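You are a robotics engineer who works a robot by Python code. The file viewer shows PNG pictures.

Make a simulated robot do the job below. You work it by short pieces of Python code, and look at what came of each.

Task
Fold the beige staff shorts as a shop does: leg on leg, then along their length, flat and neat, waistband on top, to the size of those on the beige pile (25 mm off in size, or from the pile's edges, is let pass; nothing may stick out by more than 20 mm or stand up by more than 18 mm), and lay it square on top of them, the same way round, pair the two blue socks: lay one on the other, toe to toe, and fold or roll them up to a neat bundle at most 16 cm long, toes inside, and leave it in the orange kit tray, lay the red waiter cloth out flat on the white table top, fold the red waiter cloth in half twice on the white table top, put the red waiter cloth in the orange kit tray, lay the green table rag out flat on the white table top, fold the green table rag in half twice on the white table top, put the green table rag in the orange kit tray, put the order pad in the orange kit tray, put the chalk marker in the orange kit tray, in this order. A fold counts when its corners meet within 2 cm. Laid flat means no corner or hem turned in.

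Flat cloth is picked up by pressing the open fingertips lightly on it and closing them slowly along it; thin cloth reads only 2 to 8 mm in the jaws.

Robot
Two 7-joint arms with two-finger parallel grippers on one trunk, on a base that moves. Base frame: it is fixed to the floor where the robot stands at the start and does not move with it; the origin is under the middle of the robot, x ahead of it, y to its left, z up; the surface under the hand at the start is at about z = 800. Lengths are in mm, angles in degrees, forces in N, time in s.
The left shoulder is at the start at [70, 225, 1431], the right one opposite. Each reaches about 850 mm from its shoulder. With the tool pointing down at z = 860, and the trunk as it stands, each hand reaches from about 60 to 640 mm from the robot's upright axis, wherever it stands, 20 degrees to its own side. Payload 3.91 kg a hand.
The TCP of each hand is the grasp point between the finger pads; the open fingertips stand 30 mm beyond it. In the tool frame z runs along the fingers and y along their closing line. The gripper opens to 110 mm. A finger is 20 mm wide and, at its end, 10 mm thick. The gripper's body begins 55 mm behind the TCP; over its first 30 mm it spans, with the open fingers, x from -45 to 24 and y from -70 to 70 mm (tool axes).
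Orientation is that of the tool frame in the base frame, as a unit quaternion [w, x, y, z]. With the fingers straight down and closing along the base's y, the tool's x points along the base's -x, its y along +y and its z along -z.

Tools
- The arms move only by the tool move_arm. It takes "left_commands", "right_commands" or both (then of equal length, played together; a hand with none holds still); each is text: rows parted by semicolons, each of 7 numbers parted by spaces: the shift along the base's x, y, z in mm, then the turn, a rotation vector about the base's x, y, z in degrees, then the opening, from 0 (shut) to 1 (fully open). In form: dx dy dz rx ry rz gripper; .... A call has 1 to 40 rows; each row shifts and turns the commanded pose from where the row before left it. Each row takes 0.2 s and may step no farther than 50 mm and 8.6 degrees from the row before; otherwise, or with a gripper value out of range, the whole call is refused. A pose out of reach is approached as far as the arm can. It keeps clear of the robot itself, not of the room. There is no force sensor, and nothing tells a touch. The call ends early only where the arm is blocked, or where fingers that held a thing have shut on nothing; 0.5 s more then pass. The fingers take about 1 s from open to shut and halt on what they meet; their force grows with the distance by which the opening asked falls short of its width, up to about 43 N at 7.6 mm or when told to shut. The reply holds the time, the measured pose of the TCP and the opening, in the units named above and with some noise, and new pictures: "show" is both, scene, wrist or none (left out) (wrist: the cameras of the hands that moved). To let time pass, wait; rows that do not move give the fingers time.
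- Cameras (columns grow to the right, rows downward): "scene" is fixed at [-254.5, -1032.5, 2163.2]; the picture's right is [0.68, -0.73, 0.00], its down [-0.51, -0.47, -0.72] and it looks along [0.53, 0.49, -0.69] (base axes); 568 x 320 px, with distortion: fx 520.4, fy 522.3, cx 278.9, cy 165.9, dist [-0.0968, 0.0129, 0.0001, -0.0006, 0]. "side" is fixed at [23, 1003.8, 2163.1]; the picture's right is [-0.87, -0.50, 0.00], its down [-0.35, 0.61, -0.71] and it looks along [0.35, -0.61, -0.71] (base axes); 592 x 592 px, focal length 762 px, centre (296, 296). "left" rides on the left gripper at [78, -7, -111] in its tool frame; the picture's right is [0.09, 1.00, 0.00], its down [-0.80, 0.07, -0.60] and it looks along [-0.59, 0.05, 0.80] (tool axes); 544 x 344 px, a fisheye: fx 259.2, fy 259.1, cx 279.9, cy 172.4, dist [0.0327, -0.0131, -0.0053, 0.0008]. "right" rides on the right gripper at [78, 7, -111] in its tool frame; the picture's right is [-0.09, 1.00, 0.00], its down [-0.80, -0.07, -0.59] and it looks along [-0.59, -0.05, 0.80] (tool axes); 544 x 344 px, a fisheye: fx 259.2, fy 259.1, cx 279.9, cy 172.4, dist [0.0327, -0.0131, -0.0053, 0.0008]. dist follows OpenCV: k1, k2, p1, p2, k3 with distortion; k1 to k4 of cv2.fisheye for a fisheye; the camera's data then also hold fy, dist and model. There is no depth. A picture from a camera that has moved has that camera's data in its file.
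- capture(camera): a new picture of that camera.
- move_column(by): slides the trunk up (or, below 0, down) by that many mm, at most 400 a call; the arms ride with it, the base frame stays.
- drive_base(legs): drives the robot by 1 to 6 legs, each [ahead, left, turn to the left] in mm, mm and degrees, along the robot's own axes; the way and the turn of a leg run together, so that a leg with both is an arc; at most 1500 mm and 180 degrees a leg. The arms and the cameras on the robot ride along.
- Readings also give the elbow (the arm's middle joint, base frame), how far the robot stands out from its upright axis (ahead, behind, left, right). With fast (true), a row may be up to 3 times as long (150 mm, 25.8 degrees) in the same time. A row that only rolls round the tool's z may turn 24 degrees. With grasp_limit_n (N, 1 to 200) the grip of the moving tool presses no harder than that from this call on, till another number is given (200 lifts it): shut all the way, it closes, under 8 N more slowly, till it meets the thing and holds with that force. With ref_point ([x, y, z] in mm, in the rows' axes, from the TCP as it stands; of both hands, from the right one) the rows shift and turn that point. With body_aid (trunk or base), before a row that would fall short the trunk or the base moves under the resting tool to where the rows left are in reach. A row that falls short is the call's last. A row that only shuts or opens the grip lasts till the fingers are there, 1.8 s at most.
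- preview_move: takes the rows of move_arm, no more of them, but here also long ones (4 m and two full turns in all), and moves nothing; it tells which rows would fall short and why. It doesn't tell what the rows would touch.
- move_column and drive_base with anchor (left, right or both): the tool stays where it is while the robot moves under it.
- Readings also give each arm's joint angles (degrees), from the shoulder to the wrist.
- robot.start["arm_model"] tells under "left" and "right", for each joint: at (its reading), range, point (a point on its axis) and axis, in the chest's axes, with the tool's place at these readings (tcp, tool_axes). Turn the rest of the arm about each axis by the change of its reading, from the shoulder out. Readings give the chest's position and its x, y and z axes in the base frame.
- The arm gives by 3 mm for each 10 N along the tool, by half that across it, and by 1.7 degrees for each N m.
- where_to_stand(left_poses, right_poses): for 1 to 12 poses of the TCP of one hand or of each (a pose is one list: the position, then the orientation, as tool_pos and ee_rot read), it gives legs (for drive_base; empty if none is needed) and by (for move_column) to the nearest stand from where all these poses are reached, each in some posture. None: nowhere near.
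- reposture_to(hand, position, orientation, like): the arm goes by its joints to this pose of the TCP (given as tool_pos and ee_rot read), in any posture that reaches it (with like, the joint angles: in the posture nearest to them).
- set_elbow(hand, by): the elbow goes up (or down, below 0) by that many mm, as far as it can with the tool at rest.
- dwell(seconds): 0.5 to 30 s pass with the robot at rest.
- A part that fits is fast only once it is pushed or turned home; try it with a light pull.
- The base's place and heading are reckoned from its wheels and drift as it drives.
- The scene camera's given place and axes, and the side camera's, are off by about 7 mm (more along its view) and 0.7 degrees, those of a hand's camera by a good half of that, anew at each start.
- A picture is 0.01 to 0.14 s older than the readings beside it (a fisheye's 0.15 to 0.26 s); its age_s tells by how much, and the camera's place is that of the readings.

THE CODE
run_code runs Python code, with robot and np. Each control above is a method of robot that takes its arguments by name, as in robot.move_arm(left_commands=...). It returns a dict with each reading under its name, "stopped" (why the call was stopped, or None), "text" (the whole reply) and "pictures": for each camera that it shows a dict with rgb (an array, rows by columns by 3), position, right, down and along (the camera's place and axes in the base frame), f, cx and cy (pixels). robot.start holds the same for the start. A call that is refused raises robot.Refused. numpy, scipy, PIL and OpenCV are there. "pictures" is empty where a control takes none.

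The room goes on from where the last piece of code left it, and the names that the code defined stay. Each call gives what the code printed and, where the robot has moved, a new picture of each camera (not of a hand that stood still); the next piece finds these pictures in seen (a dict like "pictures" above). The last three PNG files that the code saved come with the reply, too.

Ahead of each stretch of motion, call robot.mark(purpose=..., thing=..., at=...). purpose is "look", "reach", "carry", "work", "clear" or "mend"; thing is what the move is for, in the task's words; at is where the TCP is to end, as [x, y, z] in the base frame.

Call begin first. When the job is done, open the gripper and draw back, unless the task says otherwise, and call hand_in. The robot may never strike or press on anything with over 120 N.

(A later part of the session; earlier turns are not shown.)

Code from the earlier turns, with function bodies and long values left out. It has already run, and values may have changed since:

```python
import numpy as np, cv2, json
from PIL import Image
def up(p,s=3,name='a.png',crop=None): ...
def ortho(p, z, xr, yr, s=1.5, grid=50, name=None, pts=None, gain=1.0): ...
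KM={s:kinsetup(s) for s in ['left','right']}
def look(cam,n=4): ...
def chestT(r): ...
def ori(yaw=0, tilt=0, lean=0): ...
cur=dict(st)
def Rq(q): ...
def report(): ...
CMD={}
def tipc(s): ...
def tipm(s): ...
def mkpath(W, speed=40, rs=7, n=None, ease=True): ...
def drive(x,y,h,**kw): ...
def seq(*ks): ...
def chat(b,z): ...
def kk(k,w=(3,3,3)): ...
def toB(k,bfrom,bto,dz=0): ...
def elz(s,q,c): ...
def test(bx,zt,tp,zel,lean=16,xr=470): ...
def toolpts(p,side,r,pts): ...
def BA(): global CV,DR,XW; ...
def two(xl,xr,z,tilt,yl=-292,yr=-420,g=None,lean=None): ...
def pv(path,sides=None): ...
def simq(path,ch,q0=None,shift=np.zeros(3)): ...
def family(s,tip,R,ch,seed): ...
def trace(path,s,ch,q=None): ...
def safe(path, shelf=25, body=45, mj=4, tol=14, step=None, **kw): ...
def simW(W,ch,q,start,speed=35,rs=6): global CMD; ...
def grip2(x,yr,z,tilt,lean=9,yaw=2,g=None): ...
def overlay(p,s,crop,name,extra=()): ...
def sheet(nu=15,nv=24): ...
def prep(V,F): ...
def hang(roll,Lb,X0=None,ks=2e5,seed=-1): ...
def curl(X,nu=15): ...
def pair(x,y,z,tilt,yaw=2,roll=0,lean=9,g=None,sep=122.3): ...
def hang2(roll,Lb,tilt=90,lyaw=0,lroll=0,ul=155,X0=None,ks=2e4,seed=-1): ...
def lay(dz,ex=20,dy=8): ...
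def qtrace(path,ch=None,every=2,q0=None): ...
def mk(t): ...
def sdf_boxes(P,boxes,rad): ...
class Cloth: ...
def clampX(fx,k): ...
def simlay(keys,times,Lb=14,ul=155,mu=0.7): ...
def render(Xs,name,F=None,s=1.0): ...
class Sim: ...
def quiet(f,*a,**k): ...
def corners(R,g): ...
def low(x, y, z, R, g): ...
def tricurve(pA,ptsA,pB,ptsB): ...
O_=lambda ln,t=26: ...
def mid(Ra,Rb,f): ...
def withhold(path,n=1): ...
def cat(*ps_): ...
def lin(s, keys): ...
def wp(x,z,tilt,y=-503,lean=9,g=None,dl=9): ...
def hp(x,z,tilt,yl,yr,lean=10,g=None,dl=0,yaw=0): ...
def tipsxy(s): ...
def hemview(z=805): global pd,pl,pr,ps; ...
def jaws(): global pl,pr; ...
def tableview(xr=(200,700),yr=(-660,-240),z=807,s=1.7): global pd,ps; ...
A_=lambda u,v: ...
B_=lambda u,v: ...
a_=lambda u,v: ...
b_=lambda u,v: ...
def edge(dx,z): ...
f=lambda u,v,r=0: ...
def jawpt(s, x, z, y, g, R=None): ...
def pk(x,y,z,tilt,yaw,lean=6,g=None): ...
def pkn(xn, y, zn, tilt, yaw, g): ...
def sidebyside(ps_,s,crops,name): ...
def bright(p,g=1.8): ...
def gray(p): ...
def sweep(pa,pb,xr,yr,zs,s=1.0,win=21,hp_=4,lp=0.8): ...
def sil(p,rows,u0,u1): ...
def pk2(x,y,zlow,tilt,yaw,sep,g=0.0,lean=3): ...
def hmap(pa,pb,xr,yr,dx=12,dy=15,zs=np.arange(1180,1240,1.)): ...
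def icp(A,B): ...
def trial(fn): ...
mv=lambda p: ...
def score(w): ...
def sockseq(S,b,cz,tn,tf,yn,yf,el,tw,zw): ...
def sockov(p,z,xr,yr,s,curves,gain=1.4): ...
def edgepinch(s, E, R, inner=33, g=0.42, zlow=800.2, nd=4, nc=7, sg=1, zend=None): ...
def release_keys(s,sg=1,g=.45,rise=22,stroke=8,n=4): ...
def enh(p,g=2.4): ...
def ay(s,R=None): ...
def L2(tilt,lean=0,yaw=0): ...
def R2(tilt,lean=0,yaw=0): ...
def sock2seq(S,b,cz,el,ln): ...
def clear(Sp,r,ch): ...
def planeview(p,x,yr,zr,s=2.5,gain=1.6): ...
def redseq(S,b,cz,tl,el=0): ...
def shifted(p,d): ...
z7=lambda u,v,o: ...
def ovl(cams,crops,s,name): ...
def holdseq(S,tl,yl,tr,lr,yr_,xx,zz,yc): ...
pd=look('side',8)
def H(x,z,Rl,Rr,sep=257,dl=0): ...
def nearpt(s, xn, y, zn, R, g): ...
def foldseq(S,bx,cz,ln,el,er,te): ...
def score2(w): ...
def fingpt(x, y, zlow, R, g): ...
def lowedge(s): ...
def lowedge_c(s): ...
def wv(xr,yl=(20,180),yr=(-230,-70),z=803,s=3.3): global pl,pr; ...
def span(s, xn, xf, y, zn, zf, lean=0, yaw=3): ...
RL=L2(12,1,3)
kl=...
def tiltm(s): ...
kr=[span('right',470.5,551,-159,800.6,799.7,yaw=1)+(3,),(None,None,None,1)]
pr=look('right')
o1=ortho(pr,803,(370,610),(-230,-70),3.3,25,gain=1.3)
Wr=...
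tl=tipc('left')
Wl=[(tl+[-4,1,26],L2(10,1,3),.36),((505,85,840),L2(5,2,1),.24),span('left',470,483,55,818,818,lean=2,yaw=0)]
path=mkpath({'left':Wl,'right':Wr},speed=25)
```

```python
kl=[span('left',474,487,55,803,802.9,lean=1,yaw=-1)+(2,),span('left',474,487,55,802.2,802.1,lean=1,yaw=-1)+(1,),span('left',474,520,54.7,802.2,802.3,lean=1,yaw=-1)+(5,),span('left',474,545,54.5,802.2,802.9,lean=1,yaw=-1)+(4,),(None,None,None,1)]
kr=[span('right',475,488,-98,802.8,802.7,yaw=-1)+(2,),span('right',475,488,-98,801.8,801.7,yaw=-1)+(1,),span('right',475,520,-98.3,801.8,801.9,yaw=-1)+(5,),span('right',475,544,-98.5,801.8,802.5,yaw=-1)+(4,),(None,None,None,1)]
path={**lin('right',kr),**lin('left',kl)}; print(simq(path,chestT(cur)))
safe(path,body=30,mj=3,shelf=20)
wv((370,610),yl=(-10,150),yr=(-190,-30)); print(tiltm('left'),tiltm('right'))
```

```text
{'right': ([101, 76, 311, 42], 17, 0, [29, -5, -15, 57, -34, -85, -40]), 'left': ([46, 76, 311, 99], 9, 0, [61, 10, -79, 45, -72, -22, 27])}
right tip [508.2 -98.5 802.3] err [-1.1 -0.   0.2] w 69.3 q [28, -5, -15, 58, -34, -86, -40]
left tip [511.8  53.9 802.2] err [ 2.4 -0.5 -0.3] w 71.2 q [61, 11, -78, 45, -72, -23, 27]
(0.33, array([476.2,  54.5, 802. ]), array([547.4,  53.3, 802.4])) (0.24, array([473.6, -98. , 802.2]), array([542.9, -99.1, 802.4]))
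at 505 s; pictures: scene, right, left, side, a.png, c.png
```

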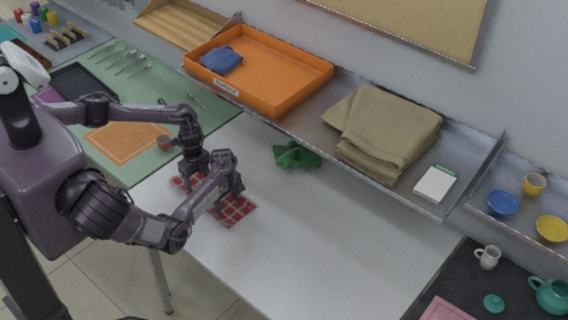

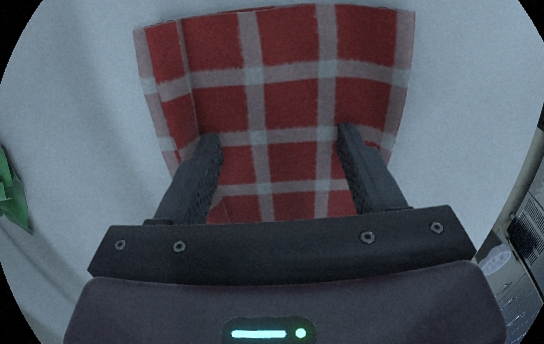

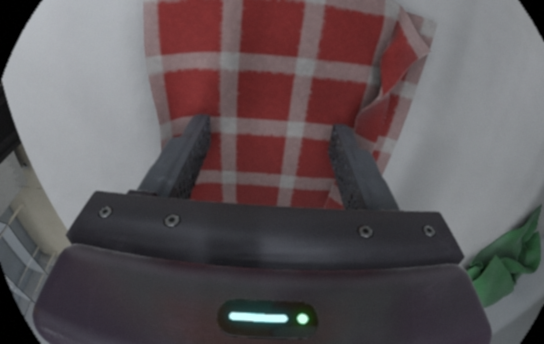

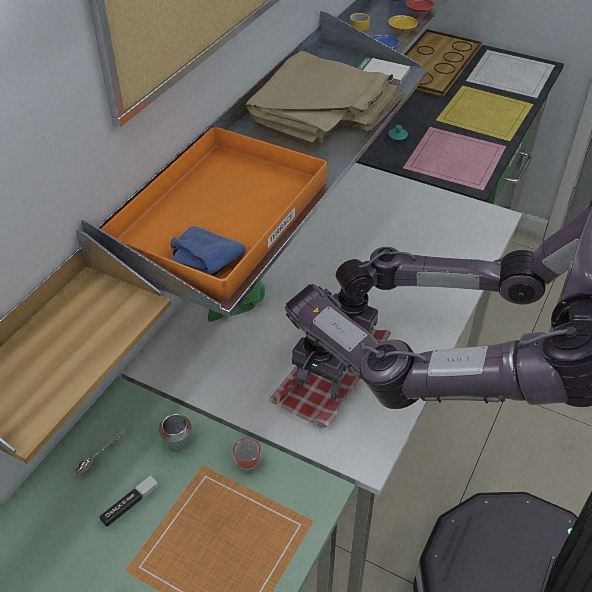

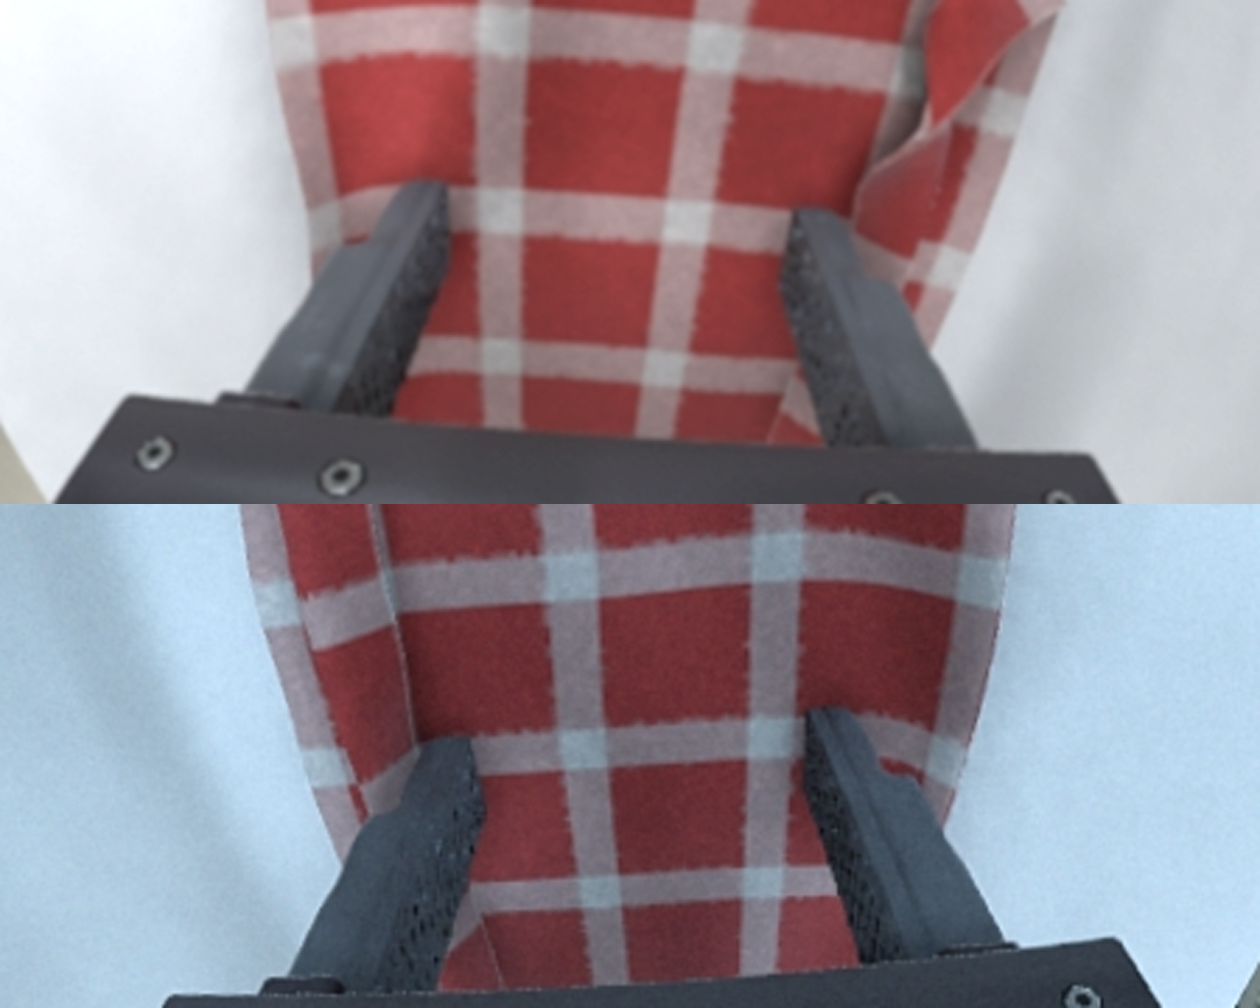

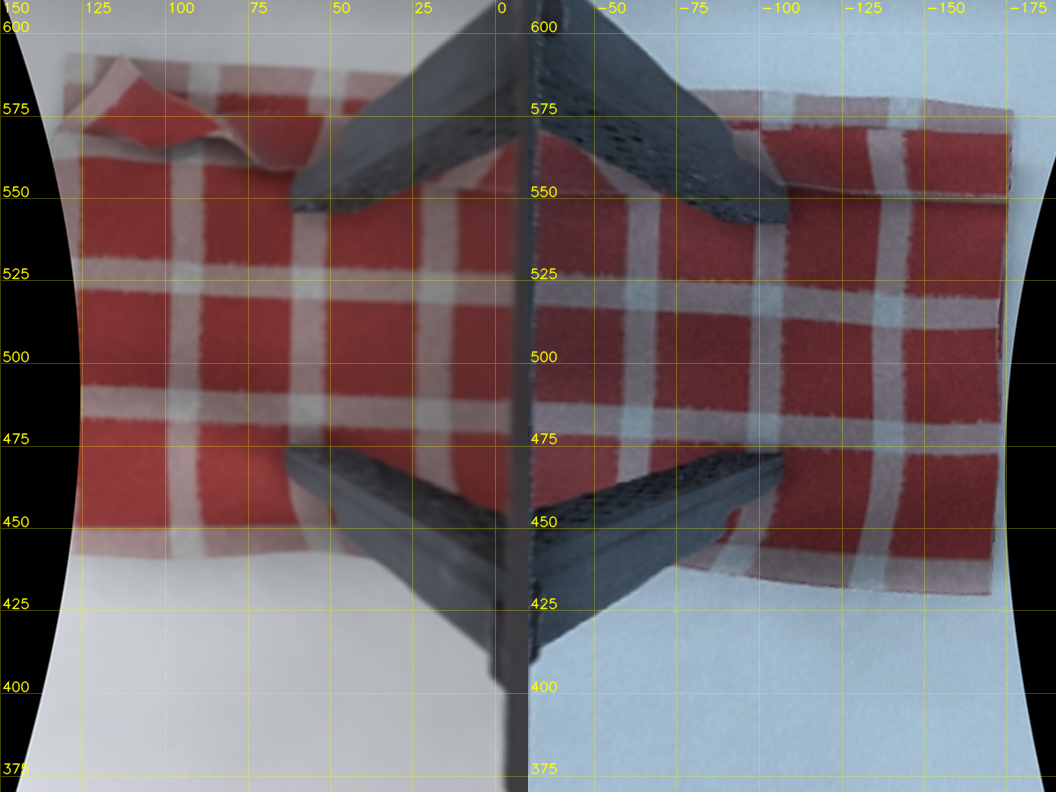

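```python
kl=[span('left',474,545,54.5,801.0,801.9,lean=1,yaw=-1)+(1,),(None,None,None,1),span('left',474,577,54.5,801.0,802.0,lean=1,yaw=-1)+(6,),(None,None,None,1)]
kr=[span('right',475,544,-98.5,800.6,801.6,yaw=-1)+(1,),(None,None,None,1),span('right',475,574,-98.5,800.6,801.7,yaw=-1)+(6,),(None,None,None,1)]
path={**lin('right',kr),**lin('left',kl)}; print(simq(path,chestT(cur)))
safe(path,body=30,mj=3,shelf=20)
wv((400,640),yl=(-10,150),yr=(-190,-30)); print(tiltm('left'),tiltm('right'))
```

```text
{'right': ([93, 75, 296, 54], 17, 0, [33, -5, -16, 51, -33, -83, -41]), 'left': ([35, 76, 295, 99], 12, 0, [63, 7, -79, 36, -70, -20, 22])}
right tip [523.1 -98.1 802.5] err [-1.4  0.5  1.4] w 99.3 q [32, -5, -15, 53, -33, -84, -40]
left tip [527.5  53.7 802.3] err [ 2.1 -0.6  0.8] w 102.9 q [63, 7, -79, 37, -71, -20, 23]
(0.34, array([476. ,  54.7, 802. ]), array([578.9,  52.7, 802.6])) (0.49, array([473.4, -97.2, 802.1]), array([572.7, -98.9, 802.9]))
at 507 s; pictures: scene, right, left, side, a.png, c.png
```

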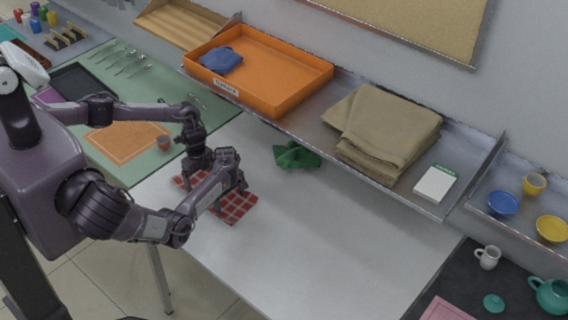

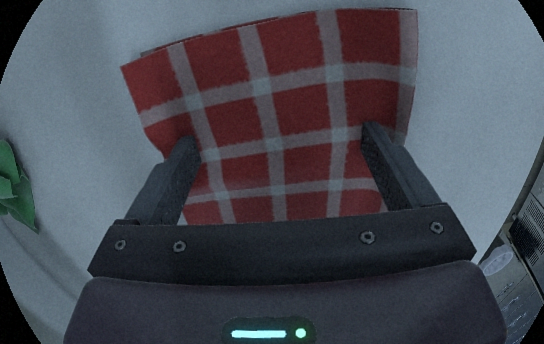

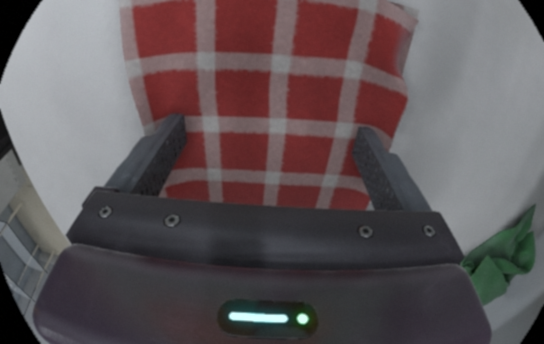

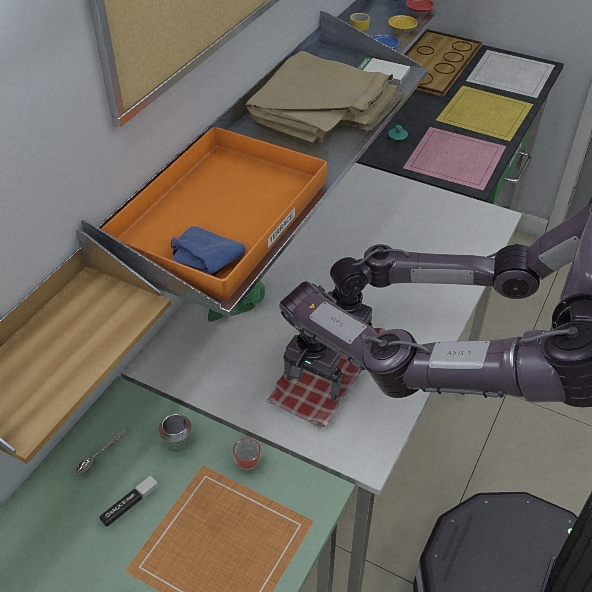

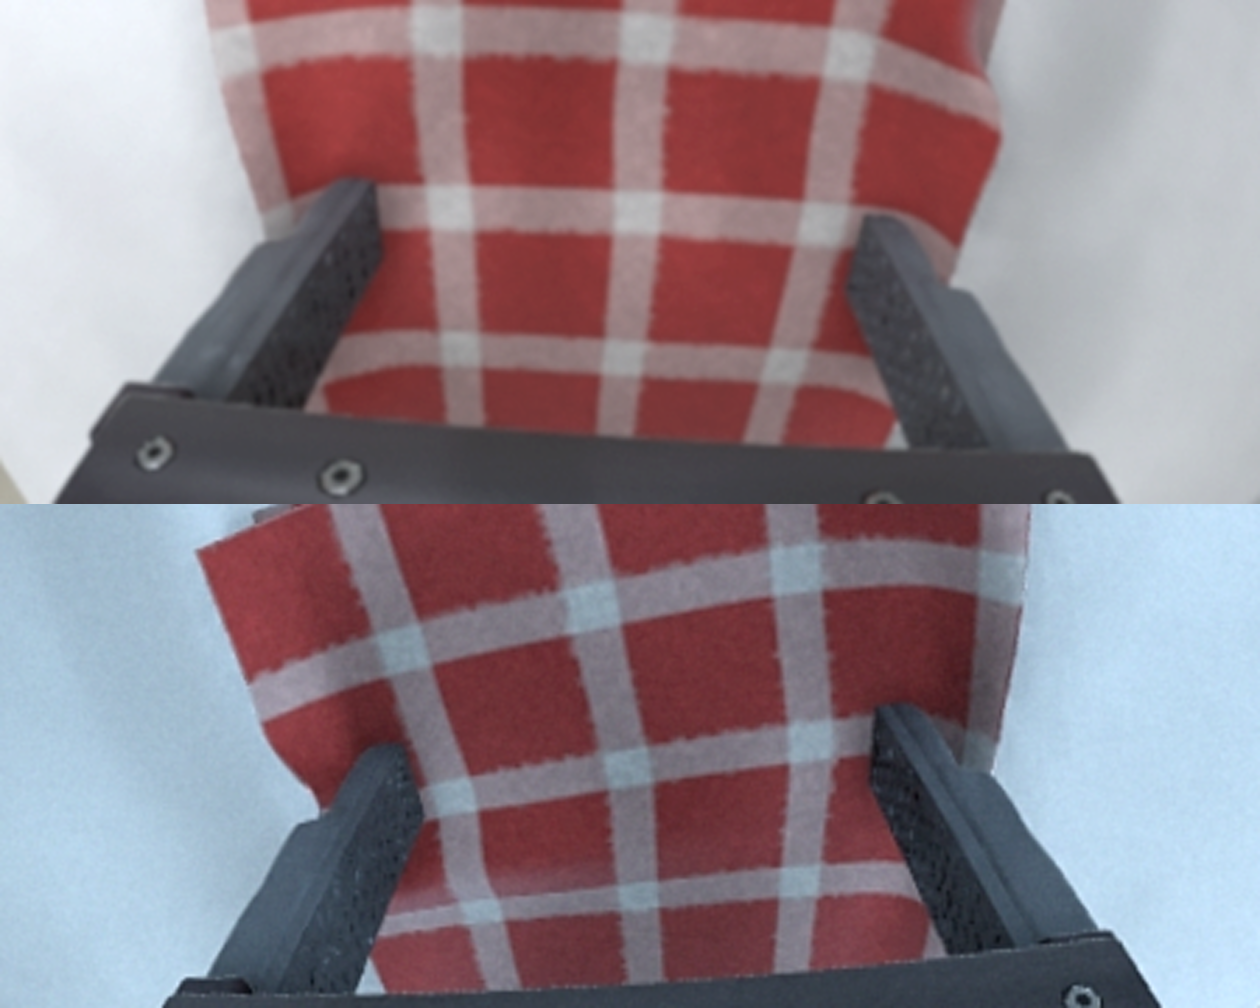

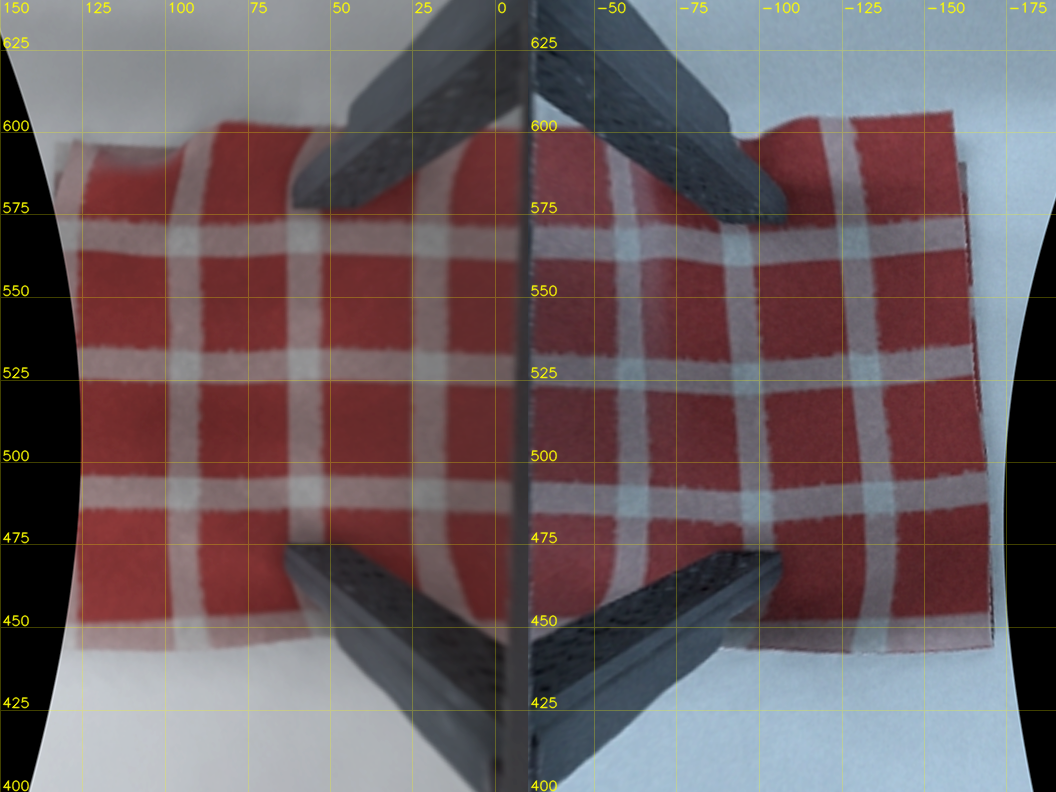

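```python
def f2(S,tilt=12,ln=40,bx=None,by=None):
    S.arms({'left':[((520,54,835),L2(6,1,-1),.85),((505,10,870),mid(L2(8,1,-1),ori(0,tilt),.4),.6),((515,-80,870),mid(L2(8,1,-1),ori(0,tilt),.9),.5),((520,-145,845),ori(0,tilt),.45)],
            'right':[((518,-105,835),R2(6,0,-1),.85),((495,-190,875),R2(12,8,-1),.6),((460,-300,900),R2(16,12,0),.5),((440,-370,910),R2(20,15,0),.45)]},'app')
    S.arms({'left':[((520,-145,803),ori(0,tilt),.45),((520,-125,803),ori(0,tilt),0)]},'pinch')
    S.arms({'left':[((520,-110,850),ori(0,tilt+3,-3),0),((520,-20,905),ori(0,tilt+6,-20),0),((520,60,870),ori(0,tilt+6,-ln+5),0),((520,105,820),ori(0,tilt+4,-ln),0)]},'fold')
for tilt in(8,15,25):
    w,log=trial(lambda S:f2(S,tilt)); print(tilt,w)
    for l in log: print('  ',l)
```

```text
8 {'shelf': 38, 'table': 38, 'body': -1, 'mj': 0, 'err': 0, 'gap': 138}
   ('app', {'left': ([38, 94, 304, 71], 0, 0, [63, -23, -61, 14, -59, -45, 105]), 'right': ([87, 94, 305, -1], 0, 0, [30, -23, 67, 100, -61, -104, -95])}, 138)
   ('pinch', {'left': ([68, 78, 351, 61], 0, 0, [54, -18, -51, 21, -47, -55, 90])}, 141)
   ('fold', {'left': ([71, 38, 351, 68], 6, 0, [30, 26, -23, 57, -68, -15, 81])}, 298)
15 {'shelf': 38, 'table': 36, 'body': -1, 'mj': 0, 'err': 0, 'gap': 132}
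   ('app', {'left': ([38, 94, 304, 77], 7, 0, [56, -14, -65, 36, -58, -52, 112]), 'right': ([87, 94, 305, -1], 0, 0, [30, -23, 67, 100, -61, -104, -95])}, 132)
   ('pinch', {'left': ([90, 76, 365, 68], 6, 0, [54, -12, -69, 34, -51, -48, 108])}, 157)
   ('fold', {'left': ([94, 36, 365, 78], 12, 0, [32, 40, -49, 71, -46, 0, 98])}, 298)
25 {'shelf': 38, 'table': 31, 'body': -1, 'mj': 0, 'err': 0, 'gap': 136}
   ('app', {'left': ([38, 94, 304, 81], 10, 0, [50, -6, -69, 53, -46, -60, 110]), 'right': ([87, 94, 306, -1], 0, 0, [30, -23, 67, 100, -61, -104, -95])}, 136)
   ('pinch', {'left': ([135, 69, 383, 75], 14, 0, [49, -4, -74, 50, -40, -55, 108])}, 153)
   ('fold', {'left': ([137, 31, 383, 85], 19, 0, [30, 46, -60, 81, -25, -2, 105])}, 298)
at 507 s; pictures: none, as the robot has not moved
```

```python
res=[]
for x,y,z in((520,-340,880),(560,-340,870),(480,-350,860),(520,-380,860),(440,-370,850)):
  for R_ in ('R2(14,0,-15)','R2(20,0,-30)','R2(20,8,-45)','R2(25,0,0)','ori(0,25)','ori(30,25)','R2(12,0,-30)'):
    Rp=eval(R_); R_0=CMD['right'][1]
    def fn(S): S.arms({'right':[((518,-105,835),mid(R_0,Rp,.1),.85),(((518+x)/2,-190,870),mid(R_0,Rp,.45),.6),((x,y,z),Rp,.45)]},'a')
    w,log=trial(fn); res.append((round(score2(w)),x,y,z,R_,w['shelf'],w['body'],w['mj'],log[0][1]['right'][3]))
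for r in sorted(res,reverse=True)[:10]: print(r)
```

```text
(16, 560, -340, 870, 'R2(25,0,0)', 70, 51, 17, [17, 15, 5, 80, -45, -67, -50])
(15, 560, -340, 870, 'R2(20,0,-30)', 61, 50, 17, [21, 14, -4, 78, -29, -80, -30])
(15, 560, -340, 870, 'R2(14,0,-15)', 53, 50, 17, [25, 10, 7, 72, -40, -83, -44])
(15, 560, -340, 870, 'R2(12,0,-30)', 48, 50, 17, [26, 9, 4, 71, -32, -86, -35])
(15, 520, -340, 880, 'R2(25,0,0)', 78, 50, 17, [10, 11, 12, 91, -50, -72, -50])
(15, 520, -340, 880, 'R2(20,0,-30)', 74, 50, 17, [13, 13, 1, 89, -32, -84, -30])
(15, 520, -340, 880, 'R2(14,0,-15)', 69, 50, 17, [17, 6, 13, 84, -44, -88, -45])
(15, 520, -380, 860, 'R2(25,0,0)', 78, 50, 17, [10, 15, 14, 86, -50, -66, -53])
(15, 520, -380, 860, 'R2(20,0,-30)', 73, 50, 17, [13, 15, 4, 85, -33, -79, -32])
(14, 560, -340, 870, 'R2(20,8,-45)', 65, 49, 17, [18, 13, -1, 81, -23, -78, -24])
at 507 s; pictures: none, as the robot has not moved
```

```python
Rp=R2(20,0,-10); R_0=CMD['right'][1]; RA=ori(0,20); RL0=L2(8,1,-1)
W={'left':[((520,54,835),L2(6,1,-1),.9),((505,10,872),mid(RL0,RA,.4),.7),((512,-75,880),mid(RL0,RA,.88),.55),((518,-140,855),RA,.45)],
   'right':[((518,-103,835),mid(R_0,Rp,.15),.88),((518,-180,868),mid(R_0,Rp,.45),.65),((520,-290,880),mid(R_0,Rp,.85),.5),((520,-350,880),Rp,.45)]}
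path=mkpath(W,speed=36); print(len(path['left'][0]),simq(path,chestT(cur)))
robot.mark(purpose='reach',thing='red waiter cloth, right edge for the second fold',at=[508,-140,883])
safe(path,body=30,mj=3,shelf=20,step=8)
pl=look('left'); pr=look('right'); tableview((400,660),(-220,180),803,1.9)
up(enh(pl,1.3),2.4,'a.png')
Image.fromarray(ortho(pl,803,(400,660),(-230,170),3.3,25,gain=1.2)).save('c.png')
```

```text
16 {'left': ([39, 95, 305, 82], 9, 0, [54, -9, -66, 47, -56, -57, 114]), 'right': ([76, 96, 304, 51], 17, 0, [13, 9, 12, 88, -46, -80, -46])}
left tip [507.7  -3.7 873.7] err [ 2.4 -1.1 -0.9] w 73.7 q [56, 16, -68, 72, -74, -42, 83]
right tip [ 517.2 -199.4  870.7] err [-1.  -0.6 -0.8] w 68.5 q [18, 0, -3, 83, -41, -91, -40]
left tip [ 519.5 -140.5  853.7] err [ 1.5 -0.5 -1.3] w 48.7 q [53, -8, -66, 49, -56, -57, 116]
right tip [ 518.7 -350.7  879.9] err [-1.2 -0.7 -0.1] w 49.4 q [13, 9, 13, 89, -47, -81, -46]
at 512 s; pictures: scene, right, left, side, b.png, a.png, c.png
```

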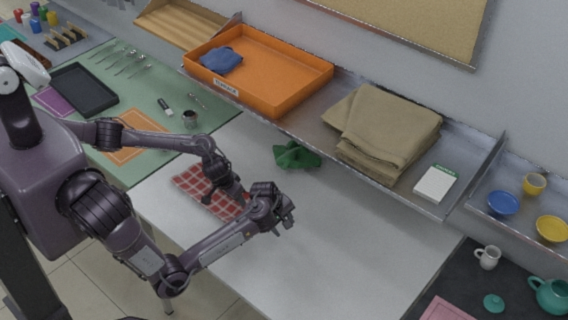

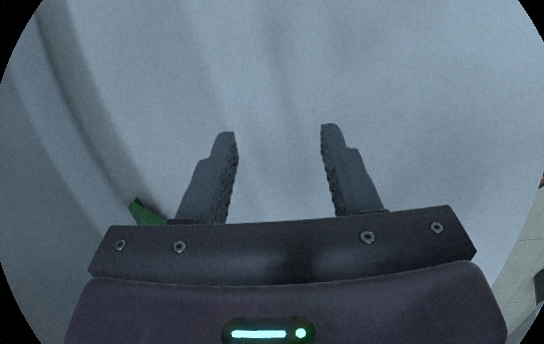

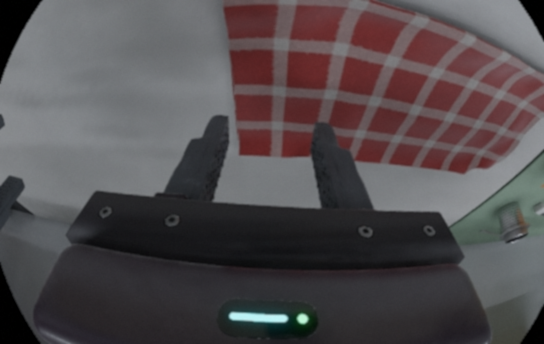

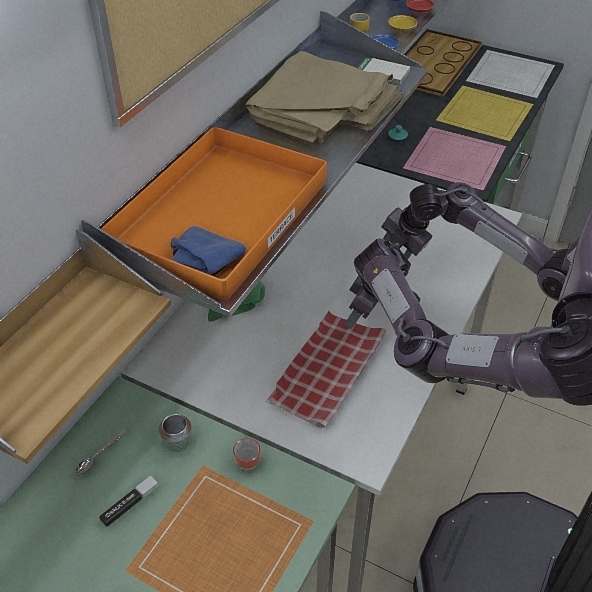

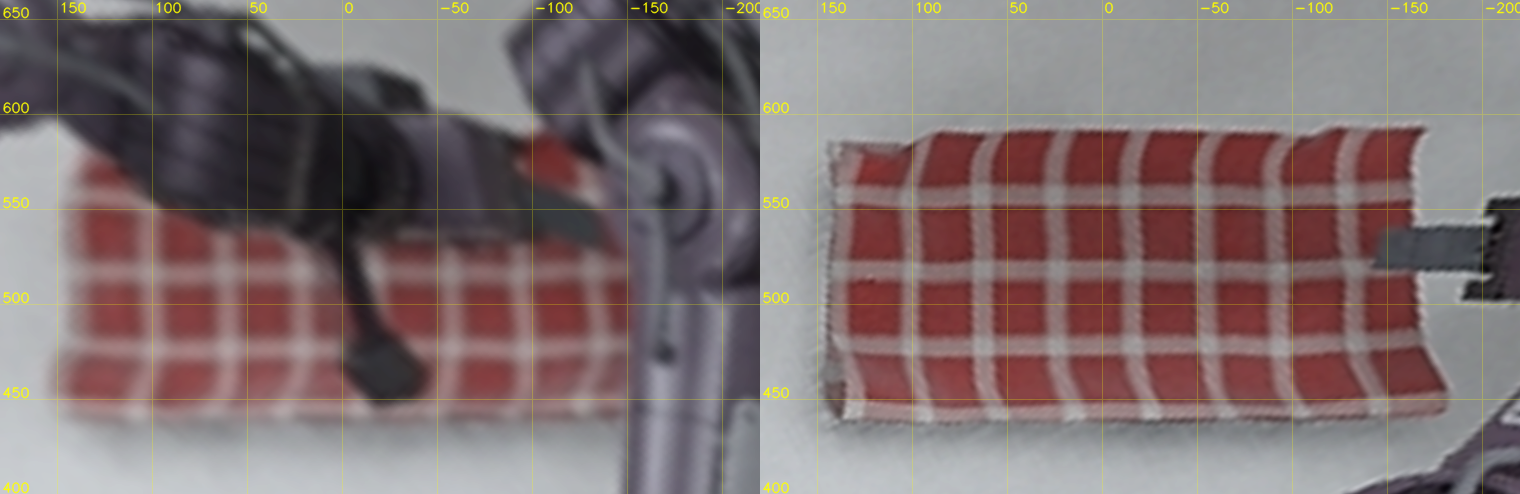

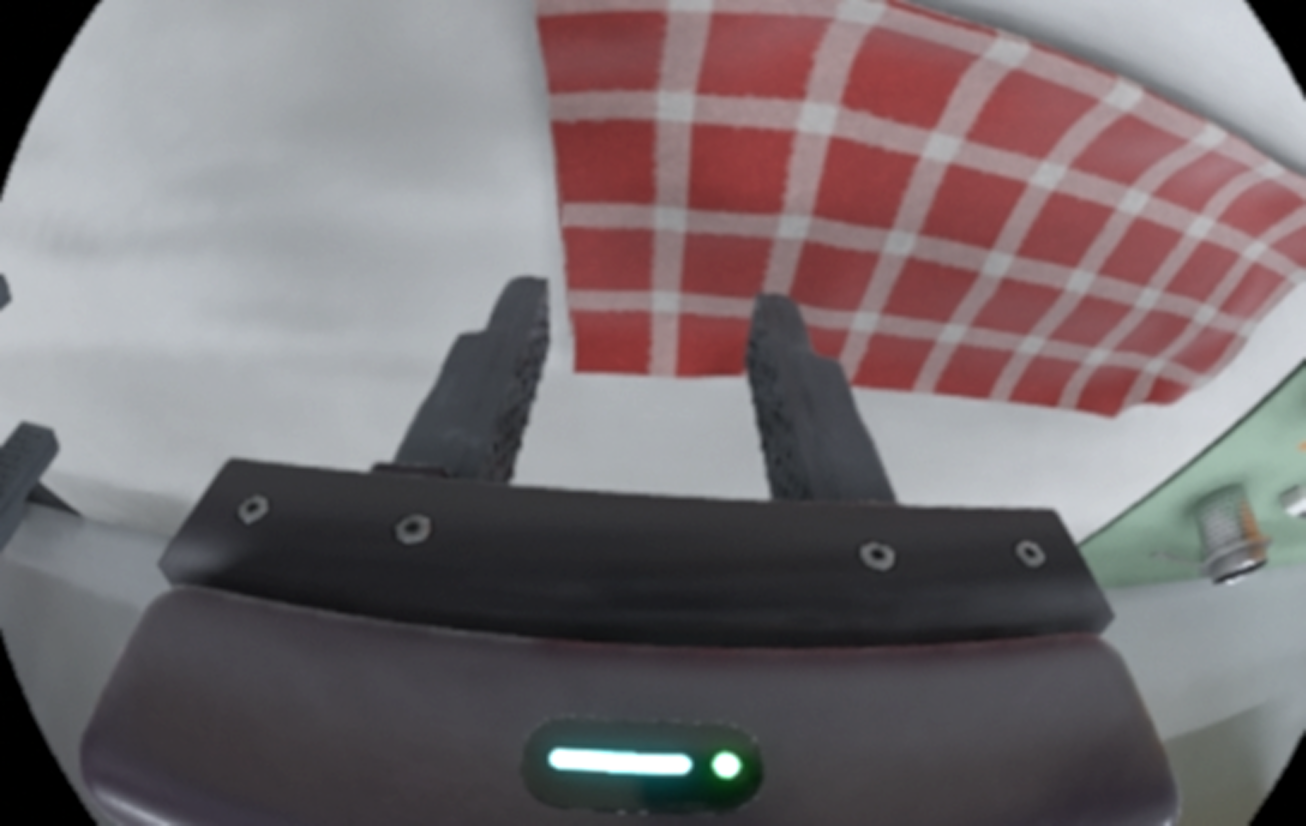

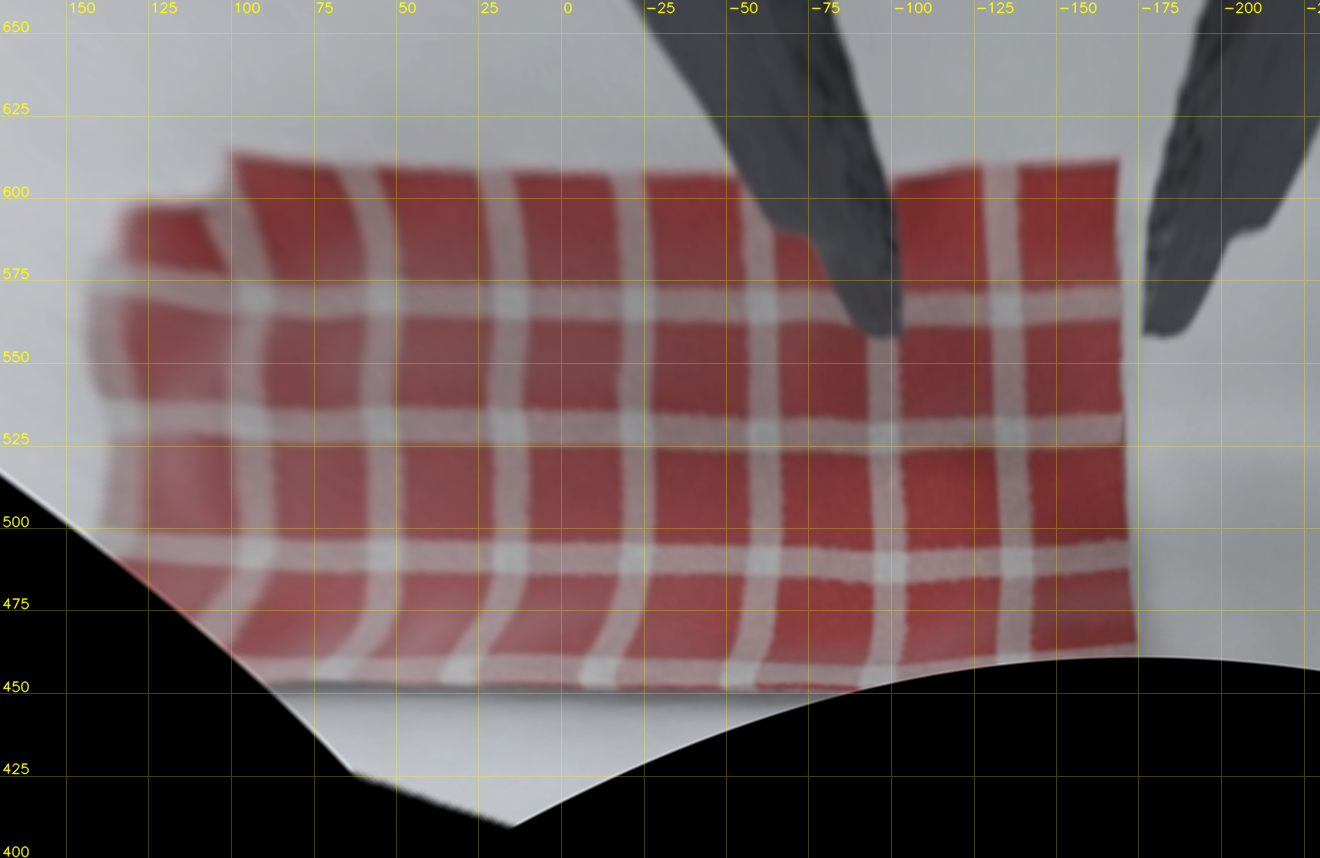

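```python
up(enh(pd,1.2),9,'b.png',(255,300,395,440))
RP=ori(1.5,17,2.0)
kl=edgepinch('left',(526,-170.5),RP,inner=36,g=.41,zlow=800.4,zend=801.7,nd=4,nc=8,sg=-1)
for k in kl: print(np.round(k[0],1),k[2],k[3])
path=lin('left',kl); print(simq(path,chestT(cur)))
robot.mark(purpose='reach',thing='red waiter cloth, right edge for the second fold',at=[517,-137,833])
safe(path,body=30,mj=3,shelf=20)
pl=look('left'); up(enh(pl,1.4),3.6,'a.png',(120,0,500,220)); print(lowedge('left'))
```

```text
[ 525.6 -157.1  816.5] 0.41 3
[ 525.6 -157.1  804.5] 0.41 2
[ 525.6 -157.1  804.5] 0.41 1
[ 525.1 -136.5  805. ] 0 8
[ 525.1 -136.5  805. ] 0 2
{'left': ([103, 75, 362, 59], 0, 0, [55, -16, -68, 28, -47, -50, 105])}
{'left': ([103, 75, 362, 59], 0, 0, [55, -16, -68, 28, -47, -50, 105])}
Traceback (most recent call last):
  File "code272", line 7, in <module>
    safe(path,body=30,mj=3,shelf=20)
    ~~~~^^^^^^^^^^^^^^^^^^^^^^^^^^^^
  File "code59", line 6, in safe
    if bad: print(o); raise RuntimeError('margins')
                      ^^^^^^^^^^^^^^^^^^^^^^^^^^^^^
RuntimeError: margins
at 512 s; pictures: b.png
```

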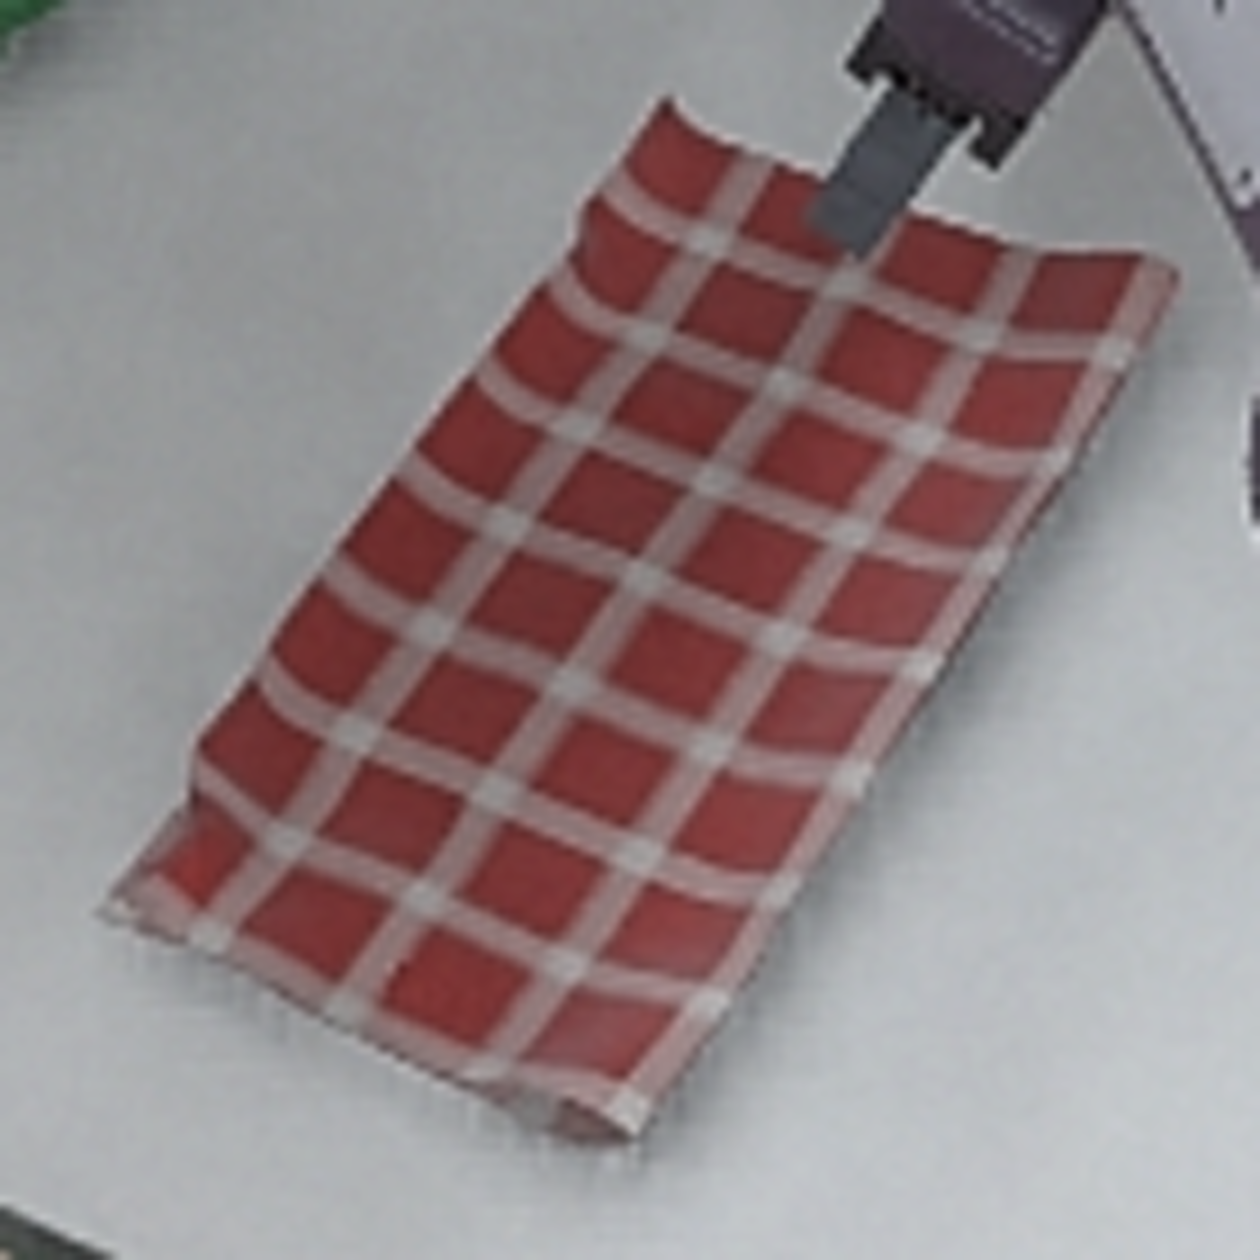

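```python
print(KM['left'][5].round(0).tolist())
for tl_ in(20,22,24):
    RP=ori(1.5,tl_,2.0)
    kl=edgepinch('left',(526.5,-170.5),RP,inner=36,g=.41,zlow=800.4,zend=801.7,nd=4,nc=8,sg=-1)
    path=lin('left',kl); o=simq(path,chestT(cur)); print(tl_,o)
    if o['left'][1]>=5: break
safe(path,body=30,mj=3,shelf=20)
pl=look('left'); up(enh(pl,1.4),3.6,'a.png',(120,0,500,220)); print(lowedge('left'))
```

```text
[[-66.0, 170.0], [-23.0, 147.0], [-147.0, 147.0], [2.0, 144.0], [-84.0, 84.0], [-115.0, 115.0], [-172.0, 172.0]]
20 {'left': ([107, 74, 367, 62], 3, 0, [53, -14, -72, 34, -46, -51, 108])}
22 {'left': ([109, 74, 371, 64], 5, 0, [53, -12, -74, 37, -44, -52, 109])}
Traceback (most recent call last):
  File "code273", line 7, in <module>
    safe(path,body=30,mj=3,shelf=20)
    ~~~~^^^^^^^^^^^^^^^^^^^^^^^^^^^^
  File "code59", line 11, in safe
    if 'every row' not in t: raise RuntimeError(t)
                             ^^^^^^^^^^^^^^^^^^^^^
RuntimeError: left hand would fall short: row 5 (row 5: the arm would meet the robot's body; short by 6.0 mm and 0.0 degrees; another posture of the arm reaches the last pose; with body_aid the robot looks for a place from which the rows are in
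at 512 s; pictures: scene, side
```

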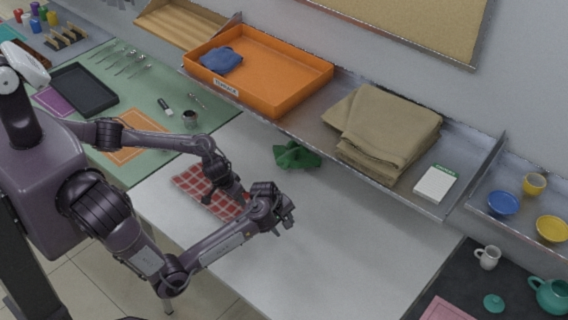

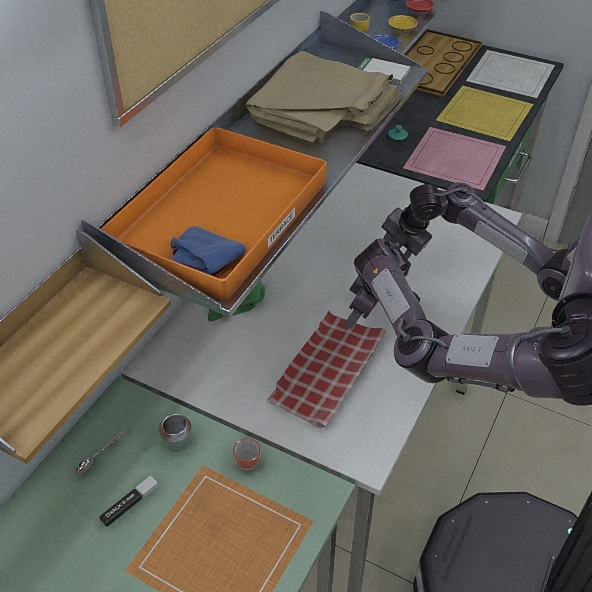

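```python
b=cur['robot x, y, heading']; print(b)
def fn(S):
    S.drive(b[0],b[1]-85,b[2],anchor=('left',))
    S.arms({'left':[((525,-157,804),ori(1.5,15,2),.41),((525,-136,805),ori(1.5,15,2),0)]},'pinch')
    S.arms({'left':[((520,-110,850),ori(0,18,-3),0),((520,-20,905),ori(0,20,-20),0),((520,60,870),ori(0,20,-35),0),((520,105,820),ori(0,18,-42),0)]},'fold')
w,log=trial(fn); print(w,*log,sep='\n')
if w['mj']>=4 and w['shelf']>30:
    drive(b[0],b[1]-85,b[2],anchor='left')
    pl=look('left'); Image.fromarray(ortho(pl,803,(400,660),(-230,170),3.3,25,gain=1.2)).save('c.png'); report()
```

```text
[-46.8, -35.2, -0.4]
{'shelf': 93, 'table': 33, 'body': 86, 'mj': 16, 'err': 0, 'gap': 153}
('drive', {'left': ([100, 99, 377, 86], 16, 0, [50, 7, -64, 65, -63, -56, 119]), 'right': ([110, 99, 344, 86], 31, 0, [13, 9, 13, 89, -47, -81, -46])}, 153)
('pinch', {'left': ([95, 76, 358, 91], 19, 0, [51, 1, -66, 48, -57, -51, 112])}, 168)
('fold', {'left': ([93, 33, 362, 99], 18, 0, [33, 43, -44, 61, -53, 10, 90])}, 310)
left [510.1, -140.0, 882.2] w 48.7 q [49.3, 6.9, -62.9, 65.6, -62.8, -57.5, 117.9]
right [509.7, -432.9, 907.8] w 49.4 q [12.7, 8.8, 12.8, 89.4, -46.9, -80.9, -46.0]
base [-50.3, -119.9, -0.1] chest [-41.5, -120.7, 1318.5] t 514.8
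left shelf,table,wall,body [103, 99, 378, 99] elbow [256.0, 123.0, 1130.0]
right shelf,table,wall,body [112, 99, 343, 86] elbow [106.0, -395.0, 1034.0]
arms 150
at 515 s; pictures: scene, right, side, c.png
```

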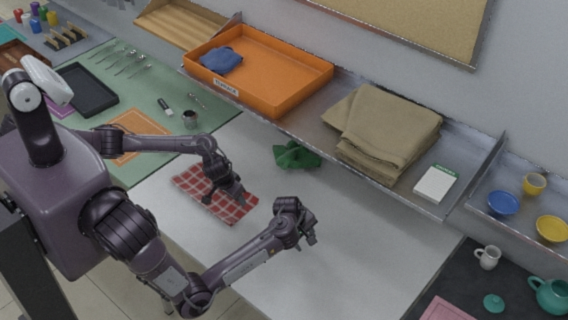

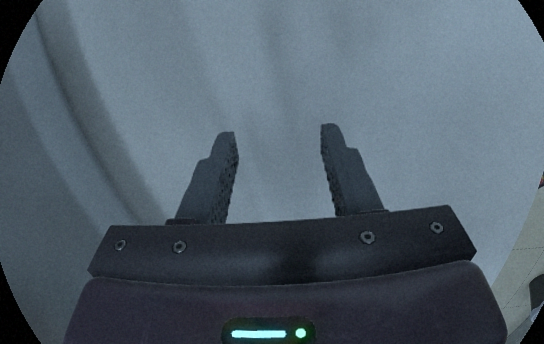

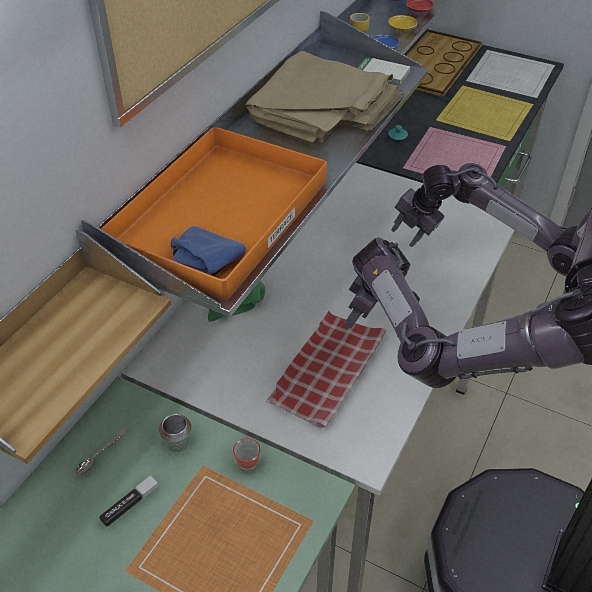

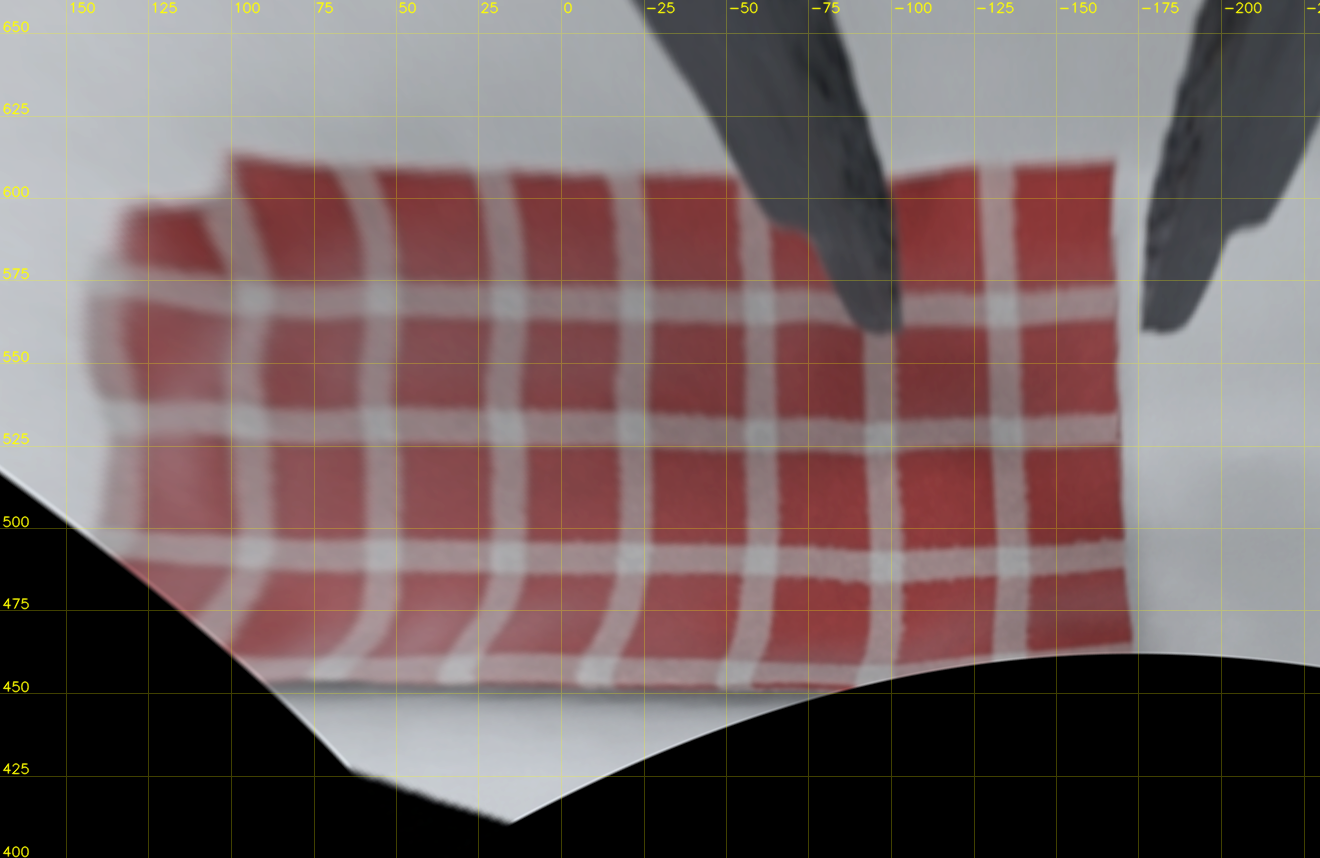

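```python
RP=ori(1.5,14,2.0)
kl=edgepinch('left',(526,-169),RP,inner=36,g=.41,zlow=799.2,zend=800.5,nd=4,nc=8,sg=-1)
path=lin('left',kl); print(simq(path,chestT(cur)))
safe(path,body=30,mj=3,shelf=20)
pl=look('left'); up(enh(pl,1.4),3.6,'a.png',(120,0,500,220)); print(lowedge('left'))
```

```text
{'left': ([87, 75, 356, 90], 18, 0, [51, -1, -65, 46, -57, -51, 110])}
left tip [ 524.2 -135.3  804.2] err [-1.  -0.3  0.9] w 6.7 q [50, 0, -63, 48, -58, -53, 110]
(array([ 514.67437239, -143.80183314,  801.4966619 ]), np.float64(801.3215020561719))
at 518 s; pictures: scene, left, side, a.png
```

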